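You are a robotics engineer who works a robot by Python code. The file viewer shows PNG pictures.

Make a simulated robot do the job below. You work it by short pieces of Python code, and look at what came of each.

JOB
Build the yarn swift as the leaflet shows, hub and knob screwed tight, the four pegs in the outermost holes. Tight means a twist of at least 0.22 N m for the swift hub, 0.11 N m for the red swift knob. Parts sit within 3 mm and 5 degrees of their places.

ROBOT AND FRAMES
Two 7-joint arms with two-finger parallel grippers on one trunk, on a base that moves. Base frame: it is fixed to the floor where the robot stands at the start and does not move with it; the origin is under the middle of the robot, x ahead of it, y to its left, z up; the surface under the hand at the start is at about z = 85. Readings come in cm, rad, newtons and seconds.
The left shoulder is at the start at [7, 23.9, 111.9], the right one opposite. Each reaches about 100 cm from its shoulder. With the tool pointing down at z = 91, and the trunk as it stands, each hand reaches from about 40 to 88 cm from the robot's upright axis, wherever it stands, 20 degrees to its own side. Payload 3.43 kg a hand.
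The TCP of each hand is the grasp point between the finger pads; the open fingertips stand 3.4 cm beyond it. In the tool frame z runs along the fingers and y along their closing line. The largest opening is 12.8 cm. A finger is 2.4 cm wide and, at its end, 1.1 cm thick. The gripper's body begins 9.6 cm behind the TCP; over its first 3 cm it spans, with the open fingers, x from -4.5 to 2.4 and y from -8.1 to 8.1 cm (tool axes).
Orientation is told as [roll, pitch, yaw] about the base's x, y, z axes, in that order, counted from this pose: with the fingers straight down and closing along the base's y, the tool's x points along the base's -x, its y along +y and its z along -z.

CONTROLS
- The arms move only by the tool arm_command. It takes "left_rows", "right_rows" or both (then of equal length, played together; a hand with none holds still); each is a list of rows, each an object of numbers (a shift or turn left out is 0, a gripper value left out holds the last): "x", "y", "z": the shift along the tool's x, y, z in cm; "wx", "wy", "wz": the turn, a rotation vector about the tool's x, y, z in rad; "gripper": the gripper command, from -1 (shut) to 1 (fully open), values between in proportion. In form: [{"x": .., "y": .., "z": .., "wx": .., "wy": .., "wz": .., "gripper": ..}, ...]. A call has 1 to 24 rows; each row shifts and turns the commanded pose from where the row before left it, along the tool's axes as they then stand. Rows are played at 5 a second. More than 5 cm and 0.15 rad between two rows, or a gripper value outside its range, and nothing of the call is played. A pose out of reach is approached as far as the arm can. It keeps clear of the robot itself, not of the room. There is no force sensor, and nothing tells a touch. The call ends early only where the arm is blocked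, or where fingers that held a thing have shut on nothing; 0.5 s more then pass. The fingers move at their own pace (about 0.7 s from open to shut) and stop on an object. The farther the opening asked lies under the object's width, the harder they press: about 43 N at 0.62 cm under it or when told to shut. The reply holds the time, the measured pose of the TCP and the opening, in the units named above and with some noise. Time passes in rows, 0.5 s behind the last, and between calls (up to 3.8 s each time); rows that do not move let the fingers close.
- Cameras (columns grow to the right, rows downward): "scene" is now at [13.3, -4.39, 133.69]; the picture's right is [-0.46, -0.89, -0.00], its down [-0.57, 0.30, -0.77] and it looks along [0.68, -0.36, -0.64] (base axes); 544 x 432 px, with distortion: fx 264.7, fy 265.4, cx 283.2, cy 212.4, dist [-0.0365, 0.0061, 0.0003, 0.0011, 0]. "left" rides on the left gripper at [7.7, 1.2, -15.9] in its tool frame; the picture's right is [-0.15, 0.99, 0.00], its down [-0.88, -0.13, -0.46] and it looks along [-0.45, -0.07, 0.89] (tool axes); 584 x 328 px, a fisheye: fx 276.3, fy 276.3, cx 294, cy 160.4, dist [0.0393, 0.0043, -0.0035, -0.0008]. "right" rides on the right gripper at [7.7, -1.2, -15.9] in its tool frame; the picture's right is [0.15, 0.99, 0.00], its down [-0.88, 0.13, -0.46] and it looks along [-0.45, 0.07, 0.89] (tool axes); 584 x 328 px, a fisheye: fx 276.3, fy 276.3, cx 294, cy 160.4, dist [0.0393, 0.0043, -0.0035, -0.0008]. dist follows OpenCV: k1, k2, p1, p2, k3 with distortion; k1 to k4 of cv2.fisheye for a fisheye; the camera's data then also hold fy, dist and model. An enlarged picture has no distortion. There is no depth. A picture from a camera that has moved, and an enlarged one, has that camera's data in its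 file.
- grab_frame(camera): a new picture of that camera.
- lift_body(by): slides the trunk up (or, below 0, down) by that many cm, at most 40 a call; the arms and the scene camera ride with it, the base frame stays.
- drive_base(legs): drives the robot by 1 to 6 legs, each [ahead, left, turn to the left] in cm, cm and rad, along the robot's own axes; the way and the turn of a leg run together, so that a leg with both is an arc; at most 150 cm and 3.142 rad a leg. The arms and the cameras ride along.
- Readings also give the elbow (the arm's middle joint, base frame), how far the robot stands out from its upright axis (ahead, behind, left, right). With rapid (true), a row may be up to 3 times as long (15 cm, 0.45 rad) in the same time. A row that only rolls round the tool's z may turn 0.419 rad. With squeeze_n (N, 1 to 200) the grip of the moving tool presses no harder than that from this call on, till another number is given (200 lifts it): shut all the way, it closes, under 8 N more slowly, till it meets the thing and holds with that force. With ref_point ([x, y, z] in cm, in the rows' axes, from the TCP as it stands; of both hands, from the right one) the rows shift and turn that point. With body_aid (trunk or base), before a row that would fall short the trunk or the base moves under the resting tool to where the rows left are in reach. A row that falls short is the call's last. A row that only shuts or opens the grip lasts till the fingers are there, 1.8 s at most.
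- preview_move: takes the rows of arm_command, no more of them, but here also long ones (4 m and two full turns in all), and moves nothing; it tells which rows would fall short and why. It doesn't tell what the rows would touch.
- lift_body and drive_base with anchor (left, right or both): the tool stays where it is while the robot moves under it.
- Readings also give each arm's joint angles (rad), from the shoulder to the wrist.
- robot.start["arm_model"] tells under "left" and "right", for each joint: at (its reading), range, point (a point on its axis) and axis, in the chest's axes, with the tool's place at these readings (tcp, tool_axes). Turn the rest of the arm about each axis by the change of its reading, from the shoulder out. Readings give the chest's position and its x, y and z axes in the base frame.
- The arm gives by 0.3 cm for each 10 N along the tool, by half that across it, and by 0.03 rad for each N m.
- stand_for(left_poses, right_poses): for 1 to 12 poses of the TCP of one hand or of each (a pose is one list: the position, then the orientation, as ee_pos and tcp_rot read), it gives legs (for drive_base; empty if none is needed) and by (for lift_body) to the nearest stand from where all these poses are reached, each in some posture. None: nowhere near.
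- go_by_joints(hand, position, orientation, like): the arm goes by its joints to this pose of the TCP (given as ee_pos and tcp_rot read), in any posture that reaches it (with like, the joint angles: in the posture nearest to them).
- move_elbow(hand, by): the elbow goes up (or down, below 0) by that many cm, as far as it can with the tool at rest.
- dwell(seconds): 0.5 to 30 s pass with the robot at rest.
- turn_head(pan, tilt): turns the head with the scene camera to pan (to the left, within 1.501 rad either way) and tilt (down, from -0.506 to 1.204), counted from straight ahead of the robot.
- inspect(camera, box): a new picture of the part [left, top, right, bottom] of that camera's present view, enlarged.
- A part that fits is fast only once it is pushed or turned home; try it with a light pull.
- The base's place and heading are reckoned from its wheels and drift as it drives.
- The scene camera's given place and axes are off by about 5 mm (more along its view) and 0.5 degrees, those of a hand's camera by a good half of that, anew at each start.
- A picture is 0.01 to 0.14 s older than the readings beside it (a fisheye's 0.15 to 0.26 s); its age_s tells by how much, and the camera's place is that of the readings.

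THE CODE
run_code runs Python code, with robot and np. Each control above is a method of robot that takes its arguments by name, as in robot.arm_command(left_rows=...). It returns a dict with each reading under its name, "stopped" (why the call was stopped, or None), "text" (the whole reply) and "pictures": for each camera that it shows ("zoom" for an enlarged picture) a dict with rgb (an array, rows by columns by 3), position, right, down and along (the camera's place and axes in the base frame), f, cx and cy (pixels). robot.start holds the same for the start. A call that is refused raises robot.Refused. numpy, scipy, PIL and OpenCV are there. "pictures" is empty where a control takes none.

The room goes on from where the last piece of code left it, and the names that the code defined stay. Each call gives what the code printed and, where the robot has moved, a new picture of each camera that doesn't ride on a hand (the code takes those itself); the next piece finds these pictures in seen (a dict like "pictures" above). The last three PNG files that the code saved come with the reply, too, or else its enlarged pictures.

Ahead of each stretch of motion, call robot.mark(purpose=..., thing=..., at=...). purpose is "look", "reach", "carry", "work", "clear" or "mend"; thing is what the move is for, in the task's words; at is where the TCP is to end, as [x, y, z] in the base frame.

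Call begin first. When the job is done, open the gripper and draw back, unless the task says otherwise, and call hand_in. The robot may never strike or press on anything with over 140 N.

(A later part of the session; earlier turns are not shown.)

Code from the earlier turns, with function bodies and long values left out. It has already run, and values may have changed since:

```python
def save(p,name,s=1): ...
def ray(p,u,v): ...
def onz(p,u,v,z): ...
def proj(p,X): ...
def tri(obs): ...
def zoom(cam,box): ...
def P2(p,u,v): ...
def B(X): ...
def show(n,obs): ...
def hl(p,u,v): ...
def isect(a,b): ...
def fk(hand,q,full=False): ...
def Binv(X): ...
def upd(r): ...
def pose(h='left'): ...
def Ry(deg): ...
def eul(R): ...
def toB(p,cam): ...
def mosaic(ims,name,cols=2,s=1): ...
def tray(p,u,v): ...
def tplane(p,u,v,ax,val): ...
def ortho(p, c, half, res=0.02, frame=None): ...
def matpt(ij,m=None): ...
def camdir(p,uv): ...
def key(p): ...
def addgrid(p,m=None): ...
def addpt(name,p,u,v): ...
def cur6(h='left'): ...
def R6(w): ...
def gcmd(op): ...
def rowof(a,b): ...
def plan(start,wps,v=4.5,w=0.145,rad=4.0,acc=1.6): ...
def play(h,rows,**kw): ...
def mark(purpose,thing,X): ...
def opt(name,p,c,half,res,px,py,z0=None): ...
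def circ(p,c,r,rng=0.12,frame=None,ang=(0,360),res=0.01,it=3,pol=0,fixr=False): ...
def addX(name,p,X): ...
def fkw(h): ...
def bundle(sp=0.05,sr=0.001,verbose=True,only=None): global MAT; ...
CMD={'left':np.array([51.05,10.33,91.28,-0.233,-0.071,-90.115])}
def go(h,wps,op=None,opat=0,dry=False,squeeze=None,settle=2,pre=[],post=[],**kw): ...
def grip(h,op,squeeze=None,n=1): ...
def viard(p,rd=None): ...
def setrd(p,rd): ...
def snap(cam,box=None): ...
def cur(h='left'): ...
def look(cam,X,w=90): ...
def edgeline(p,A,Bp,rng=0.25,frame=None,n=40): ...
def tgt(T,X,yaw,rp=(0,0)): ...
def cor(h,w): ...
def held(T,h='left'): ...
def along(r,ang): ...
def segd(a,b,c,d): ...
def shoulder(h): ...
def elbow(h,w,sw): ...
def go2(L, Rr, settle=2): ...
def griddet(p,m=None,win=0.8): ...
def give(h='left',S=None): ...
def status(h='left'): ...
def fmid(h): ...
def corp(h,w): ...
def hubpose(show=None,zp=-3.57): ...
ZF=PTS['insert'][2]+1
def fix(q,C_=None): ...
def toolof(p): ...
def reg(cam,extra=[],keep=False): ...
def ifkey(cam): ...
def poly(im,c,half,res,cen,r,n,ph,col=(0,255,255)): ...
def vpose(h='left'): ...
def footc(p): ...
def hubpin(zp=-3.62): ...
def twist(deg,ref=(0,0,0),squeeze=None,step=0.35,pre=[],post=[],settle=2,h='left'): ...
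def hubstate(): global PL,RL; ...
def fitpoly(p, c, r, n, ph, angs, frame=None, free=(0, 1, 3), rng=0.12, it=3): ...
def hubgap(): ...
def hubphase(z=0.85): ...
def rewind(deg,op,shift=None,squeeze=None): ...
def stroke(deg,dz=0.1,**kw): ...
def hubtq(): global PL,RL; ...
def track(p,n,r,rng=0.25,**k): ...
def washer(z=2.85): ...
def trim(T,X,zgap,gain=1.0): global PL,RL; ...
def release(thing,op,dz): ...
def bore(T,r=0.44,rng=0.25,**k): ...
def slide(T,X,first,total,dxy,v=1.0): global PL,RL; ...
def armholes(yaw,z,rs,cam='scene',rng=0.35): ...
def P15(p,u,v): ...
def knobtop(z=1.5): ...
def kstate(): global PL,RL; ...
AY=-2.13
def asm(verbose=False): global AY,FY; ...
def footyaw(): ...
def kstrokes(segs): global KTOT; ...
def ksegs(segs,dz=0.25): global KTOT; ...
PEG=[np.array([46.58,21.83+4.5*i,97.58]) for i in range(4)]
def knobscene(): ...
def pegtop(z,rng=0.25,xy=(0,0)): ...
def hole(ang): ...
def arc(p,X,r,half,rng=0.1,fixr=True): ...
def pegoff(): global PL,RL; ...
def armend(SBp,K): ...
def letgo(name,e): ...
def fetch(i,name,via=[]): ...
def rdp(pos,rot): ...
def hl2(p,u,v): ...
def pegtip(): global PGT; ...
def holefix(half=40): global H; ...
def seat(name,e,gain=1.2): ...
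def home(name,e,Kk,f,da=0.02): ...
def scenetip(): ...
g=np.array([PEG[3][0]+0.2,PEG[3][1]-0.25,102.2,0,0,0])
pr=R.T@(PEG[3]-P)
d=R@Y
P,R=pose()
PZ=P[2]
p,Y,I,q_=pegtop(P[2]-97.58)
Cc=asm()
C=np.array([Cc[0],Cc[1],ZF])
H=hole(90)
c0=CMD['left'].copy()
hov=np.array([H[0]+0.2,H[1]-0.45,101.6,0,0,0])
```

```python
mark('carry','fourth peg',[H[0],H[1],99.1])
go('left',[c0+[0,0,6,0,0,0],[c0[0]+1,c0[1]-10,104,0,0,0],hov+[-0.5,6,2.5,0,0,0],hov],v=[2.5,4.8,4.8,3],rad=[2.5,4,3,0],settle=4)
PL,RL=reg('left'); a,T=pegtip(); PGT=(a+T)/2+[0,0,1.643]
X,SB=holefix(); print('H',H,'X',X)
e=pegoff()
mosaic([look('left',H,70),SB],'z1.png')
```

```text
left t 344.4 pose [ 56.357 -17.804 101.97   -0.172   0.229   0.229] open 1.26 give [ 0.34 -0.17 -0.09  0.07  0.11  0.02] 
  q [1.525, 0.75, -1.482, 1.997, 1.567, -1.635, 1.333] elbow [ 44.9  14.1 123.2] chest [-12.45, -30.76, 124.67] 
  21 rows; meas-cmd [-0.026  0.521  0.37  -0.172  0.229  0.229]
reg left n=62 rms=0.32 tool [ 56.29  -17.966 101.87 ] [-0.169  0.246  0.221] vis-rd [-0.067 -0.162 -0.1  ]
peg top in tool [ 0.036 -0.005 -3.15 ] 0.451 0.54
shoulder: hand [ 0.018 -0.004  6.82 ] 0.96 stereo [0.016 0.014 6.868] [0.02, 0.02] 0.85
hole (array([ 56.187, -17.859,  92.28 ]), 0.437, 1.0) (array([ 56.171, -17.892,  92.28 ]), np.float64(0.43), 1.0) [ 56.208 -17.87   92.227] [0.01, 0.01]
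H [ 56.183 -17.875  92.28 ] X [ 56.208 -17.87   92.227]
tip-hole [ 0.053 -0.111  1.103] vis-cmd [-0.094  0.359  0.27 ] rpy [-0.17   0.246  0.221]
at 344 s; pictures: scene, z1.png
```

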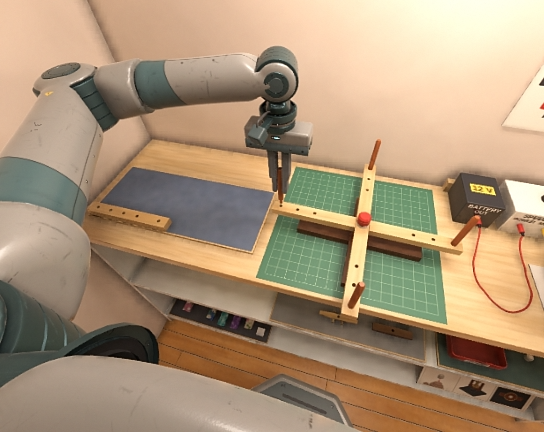

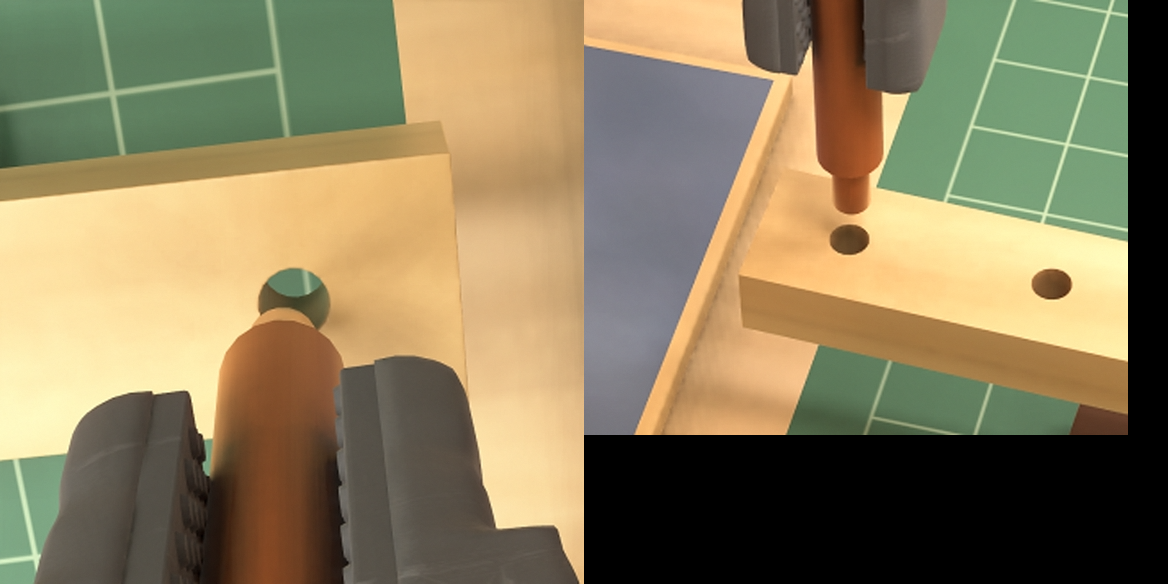

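```python
H=np.array([56.2,-17.868,92.245]); u=(H-C); u[2]=0; u/=np.linalg.norm(u); t=np.array([-u[1],u[0],0]); K=H+2.0*u+1.5*t; print(K, proj(SB,K))
e=pegoff(); c0=CMD['left'].copy()
go('left',[c0+[-e[0],-e[1],0.15-e[2],0,0,0]],v=0.5,settle=4)
e=pegoff(); s_=scenetip(); s_,sol=armend(SB,K)
mosaic([look('left',H,70),s_],'z1.png')
```

```text
[ 54.765 -15.821  92.245] [[154.26  270.433]]
tip-hole [ 0.037 -0.119  1.138] vis-cmd [-0.093  0.359  0.27 ] rpy [-0.17   0.246  0.221]
left t 345.9 pose [ 56.286 -17.867 100.76   -0.057   0.229   0.229] open 1.26 give [ 0.28 -0.38 -0.25  0.16  0.23 -0.09] 
  q [1.508, 0.754, -1.489, 2.0, 1.546, -1.623, 1.333] elbow [ 44.8  14.1 122.8] chest [-12.45, -30.76, 124.67] 
  7 rows; meas-cmd [-0.06   0.34   0.148 -0.057  0.229  0.229]
tip-hole [-0.006  0.091 -0.   ] vis-cmd [-0.102  0.44   0.12 ] rpy [-0.105  0.226  0.23 ]
scene - hand [-0.031 -0.039  0.   ] 0.79
arm end dz, tangential [0. 0.] ncc 0.98
at 346 s; pictures: scene, z1.png
```

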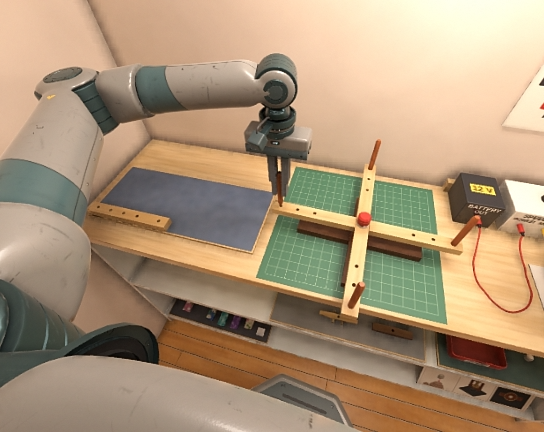

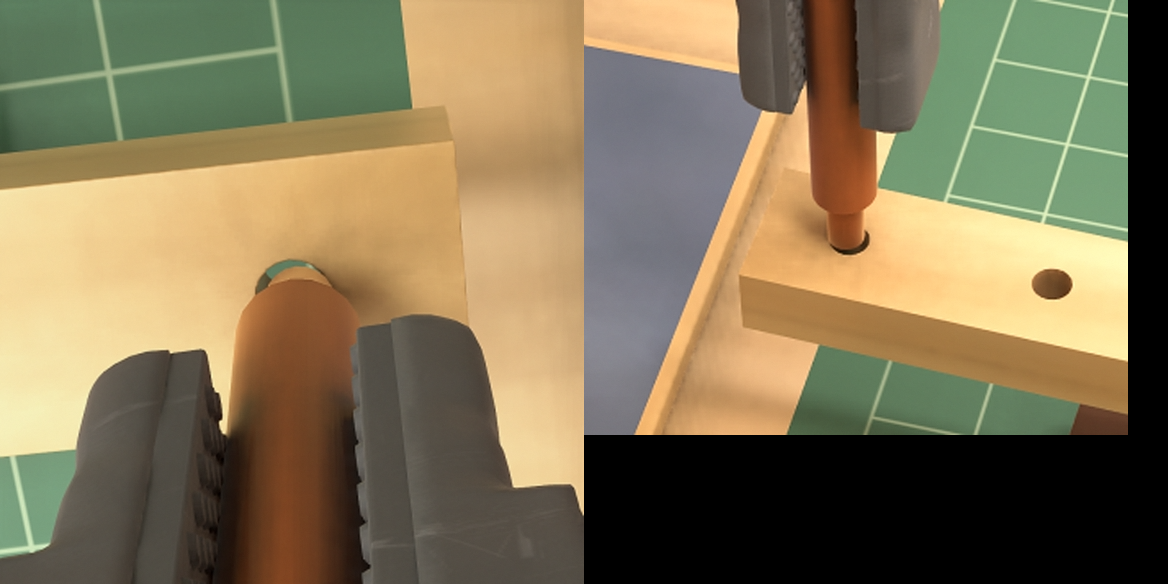

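```python
c0=CMD['left'].copy()
go('left',[c0+[0.01,-0.075,-0.02,0,0,0],c0+[0.01,-0.075,-0.7,0,0,0]],v=[0.08,0.3],rad=0.02,settle=3)
e=pegoff(); s_,sol=armend(SB,K)
mosaic([look('left',H,70),s_],'z1.png')
```

```text
left t 347.4 pose [ 56.218 -18.038  99.93   -0.057   0.229   0.229] open 1.26 give [ 0.27 -0.43 -0.24  0.18  0.16 -0.  ] 
  q [1.494, 0.752, -1.494, 2.0, 1.532, -1.614, 1.333] elbow [ 44.9  14.1 122.5] chest [-12.45, -30.76, 124.67] 
  7 rows; meas-cmd [-0.139  0.244  0.018 -0.057  0.229  0.229]
tip-hole [-0.009 -0.004 -0.777] vis-cmd [-0.115  0.419  0.043] rpy [-0.095  0.223  0.239]
arm end dz, tangential [-0.006 -0.055] ncc 0.98
at 347 s; pictures: scene, z1.png
```

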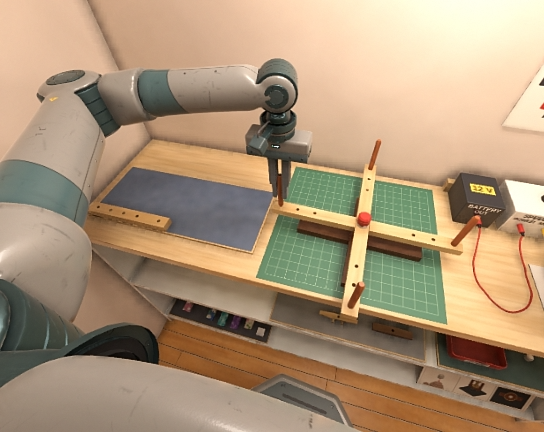

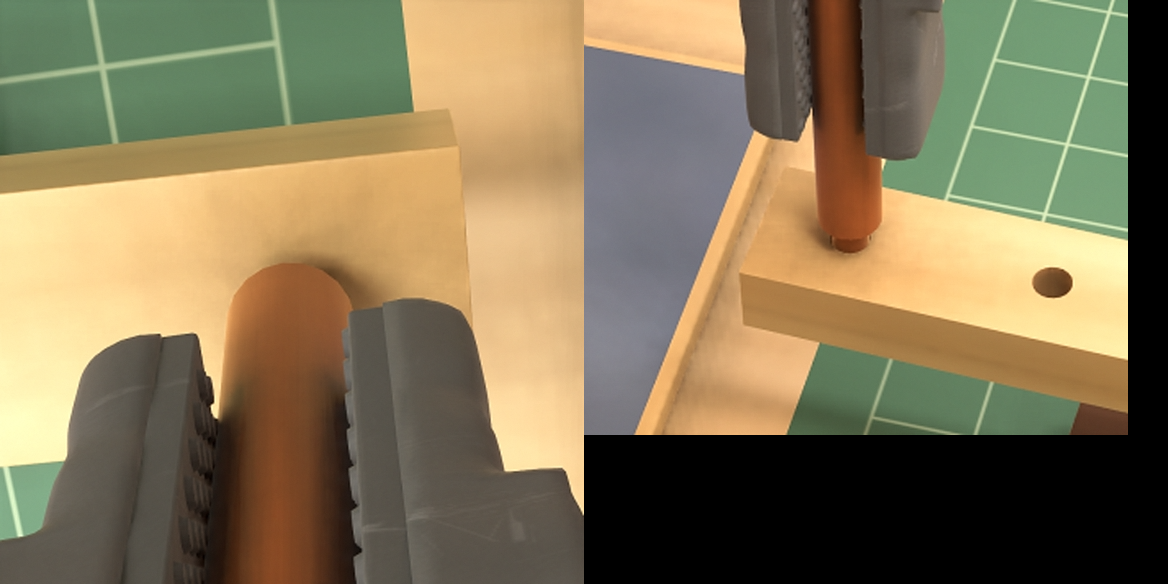

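```python
c0=CMD['left'].copy()
go('left',[c0+[0,0.0,-0.98,0,0,0]],v=0.4,settle=2)
e=pegoff(); s_,sol=armend(SB,K)
mosaic([look('left',H,70),s_],'z1.png')
```

```text
left t 348.5 pose [ 56.311 -17.824  99.01   -0.057   0.229   0.229] open 1.26 give [ 0.25 -0.23 -0.32  0.21  0.26 -0.03] 
  q [1.48, 0.752, -1.499, 1.997, 1.515, -1.604, 1.33] elbow [ 44.8  14.3 122. ] chest [-12.45, -30.76, 124.67] 
  5 rows; meas-cmd [-0.045  0.458  0.078 -0.057  0.229  0.229]
tip-hole [ 0.051  0.032 -1.648] vis-cmd [-0.057  0.456  0.152] rpy [-0.099  0.217  0.235]
arm end dz, tangential [-0.07  -0.006] ncc 0.94
at 349 s; pictures: scene, z1.png
```

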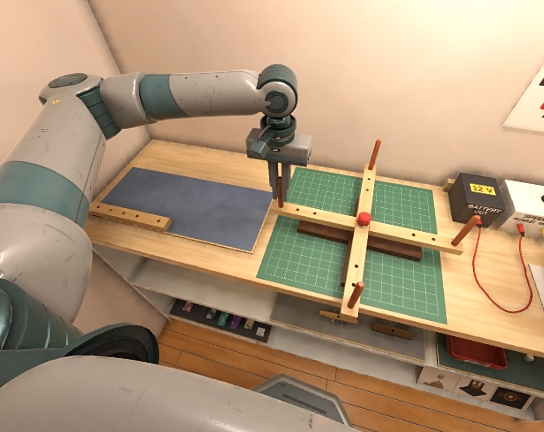

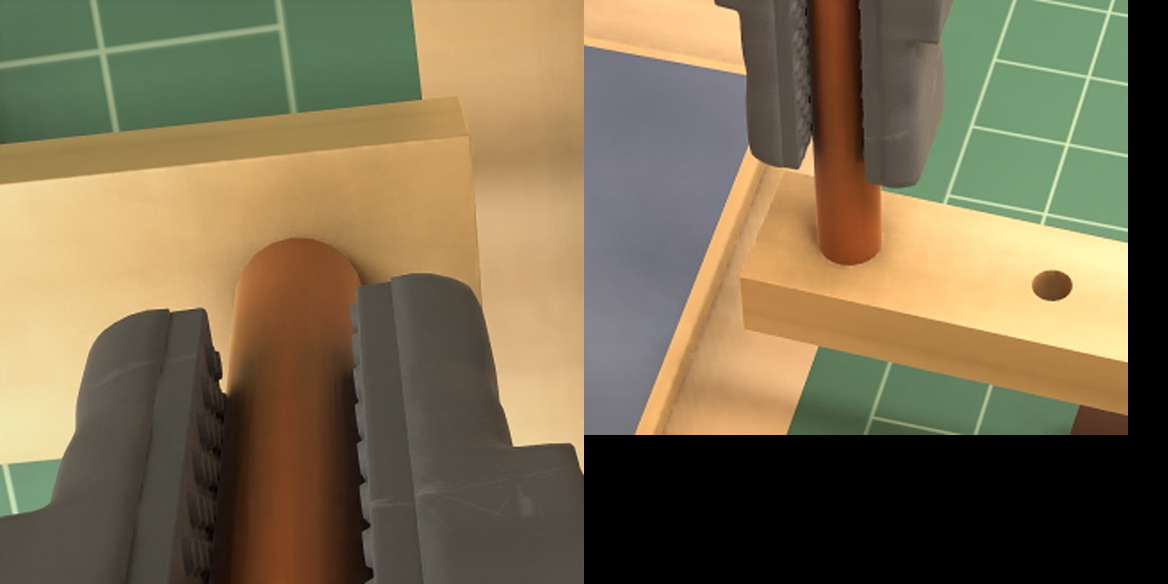

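```python
c0=CMD['left'].copy(); end=np.array([49,-3,113,0,0,0.])
wps=[c0+[0,0,11,0,0,0],end]
Q=go('left',wps,dry=True,rad=2.5); print(Q[:,:3])
k=int(np.argmax(Q[1:,2]>107))
mark('clear','fourth peg',end[:3])
go('left',wps,pre=[{'gripper':gcmd(2.9)}],rad=2.5,op=6,opat=k,settle=1)
Cc=asm()
mosaic([look('scene',[55,-39,94],240)],'z1.png',1,1.8)
ims=[look('scene',C*[1,1,0]+[21*np.cos(np.radians(AY+a_)),21*np.sin(np.radians(AY+a_)),96],70) for a_ in (0,90,180,270)]
mosaic(ims,'z2.png',2,1.0)
```

```text
9 every row is in reach
[[ 56.356 -18.282  98.932]
 [ 56.356 -18.282  99.718]
 [ 56.356 -18.282 102.075]
 [ 56.356 -18.282 105.983]
 [ 55.794 -17.113 109.979]
 [ 53.913 -13.206 110.951]
 [ 52.009  -9.252 111.745]
 [ 50.342  -5.787 112.44 ]
 [ 49.336  -3.698 112.86 ]
 [ 49.     -3.    113.   ]]
left t 351.2 pose [ 48.912  -2.661 113.17   -0.229   0.172   0.115] open 5.96 give [ 0.35 -0.05 -0.18  0.18  0.11 -0.02] 
  q [1.698, 1.141, -1.349, 2.182, 1.817, -1.81, 1.164] elbow [ 32.5  25.9 127.9] chest [-12.5, -30.83, 124.75] 
  11 rows; meas-cmd [-0.088  0.339  0.17  -0.229  0.172  0.115]
arms yaw -1.96 centre [ 55.524 -38.863  92.28 ] span 24.0 foot yaw -2.31
at 351 s; pictures: scene, z1.png, z2.png
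```

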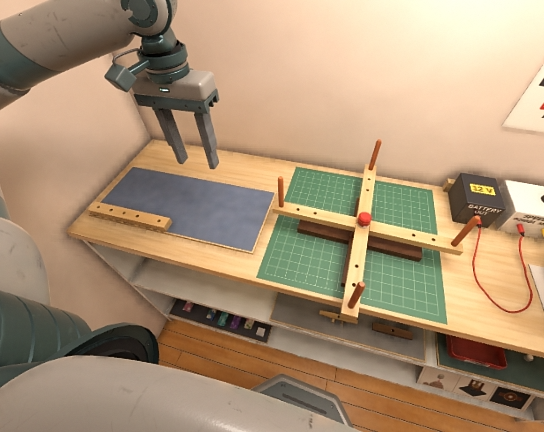

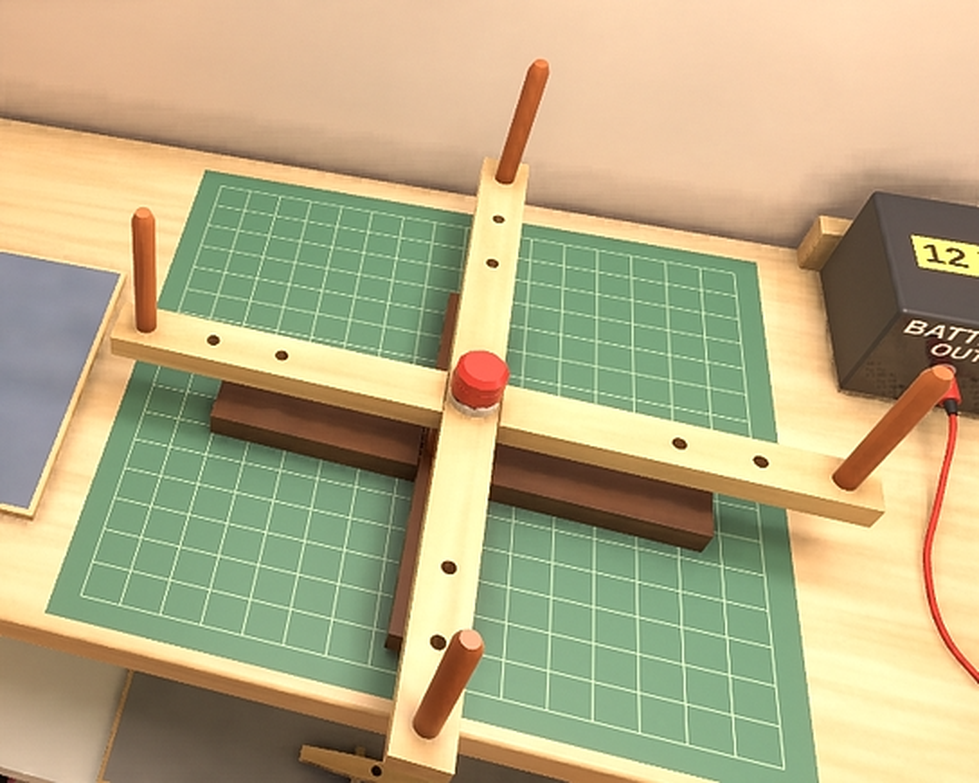

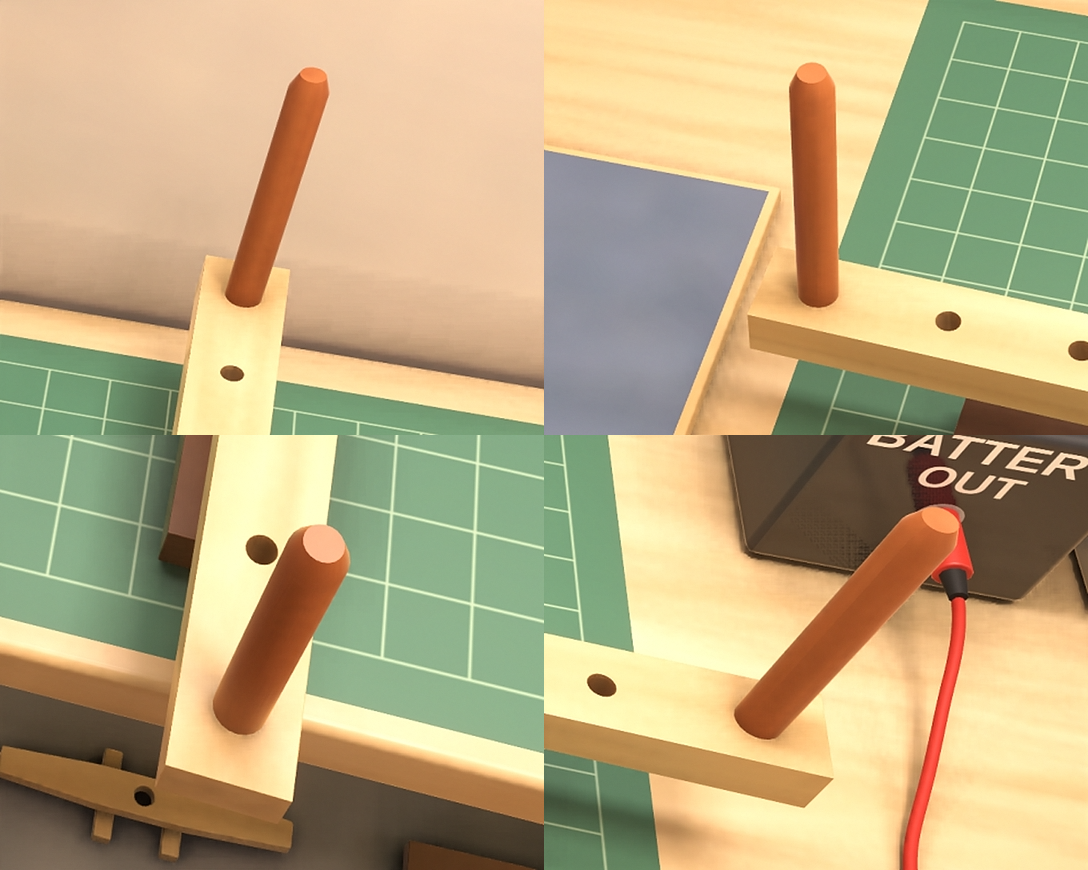

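```python
from PIL import Image, ImageDraw
reg('scene'); out=[]
for a_ in (0,90,180,270):
    B=np.array([Cc[0]+21*np.cos(np.radians(AY+a_)),Cc[1]+21*np.sin(np.radians(AY+a_)),92.28]); T_=B+[0,0,10.02]
    p=look('scene',(B+T_)/2,60); best=None
    for dx in (-0.2,0,0.2):
        for dy in (-0.2,0,0.2):
            for pol in (1,-1):
                o=circ(p,T_+[dx,dy,0],0.45,rng=0.13,pol=pol); sc=o[2]-abs(o[1]-0.45)*10
                if best is None or sc>best[0]: best=(sc,o)
    o=best[1]; print(a_,'top offset',o[0]-T_,round(o[1],3),o[2],'tilt deg',round(np.degrees(np.linalg.norm(o[0]-T_)/10),2))
    im=Image.fromarray(p['rgb']); dr=ImageDraw.Draw(im)
    for X_,r_ in ((B,0.7),(T_,0.45)):
        th=np.linspace(0,2*np.pi,24); uv=proj(p,X_+np.c_[r_*np.cos(th),r_*np.sin(th),0*th])
        for x,y in uv: dr.ellipse([x-1,y-1,x+1,y+1],fill=(0,0,255))
    out.append(np.array(im))
mosaic(out+[look('scene',[Cc[0],Cc[1],92],45),snap('right')],'z1.png',3,1.0)
status('right')
```

```text
reg scene n=170 rms=0.15 [-0.04   0.009 -0.006]
0 top offset [-0.161  0.006  0.   ] 0.48 0.75 tilt deg 0.92
90 top offset [-0.055 -0.024  0.   ] 0.481 0.86 tilt deg 0.34
180 top offset [-0.027  0.021  0.   ] 0.449 0.84 tilt deg 0.2
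270 top offset [-0.037 -0.012  0.   ] 0.453 0.85 tilt deg 0.22
right t 351.2 pose [ 37.8   -71.884 112.02    0.286   8.193 -79.985] open 6.04 give [ 0.26 -0.32 -0.4   0.15  0.03  0.06] 
  q [2.346, 1.274, -2.121, 2.281, -1.176, 1.492, -0.883] elbow [ 13.5 -98.4 134.4] chest [-12.5, -30.83, 124.75]
at 351 s; pictures: z1.png
```

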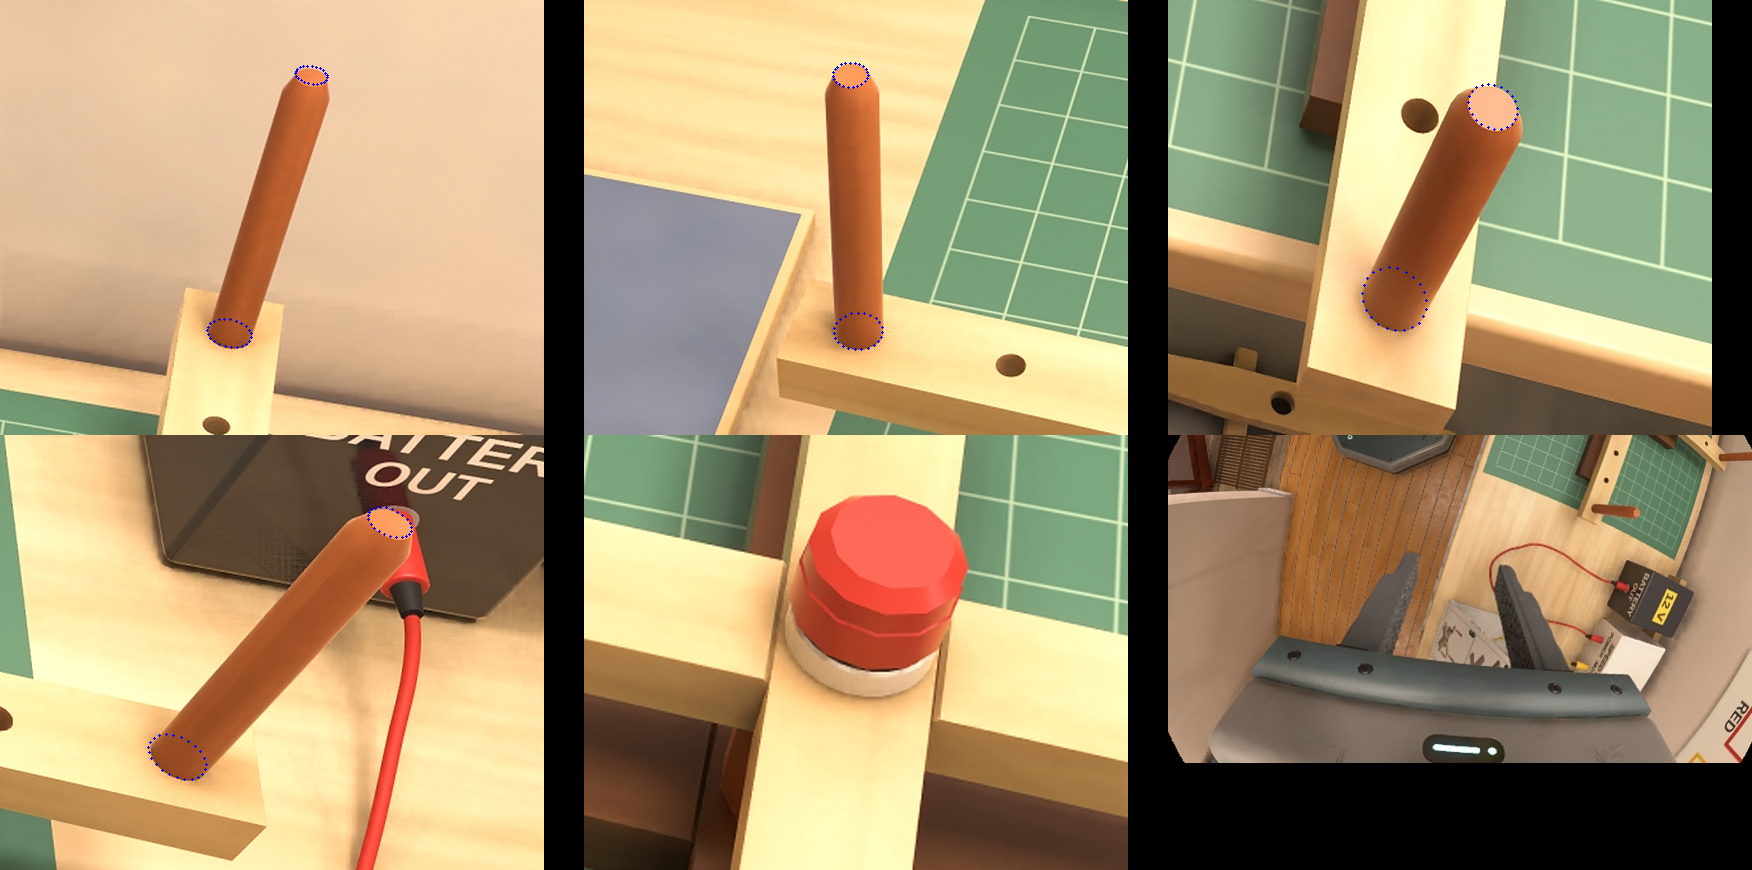

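Request:
hand_in()

```text
Handed in.
```

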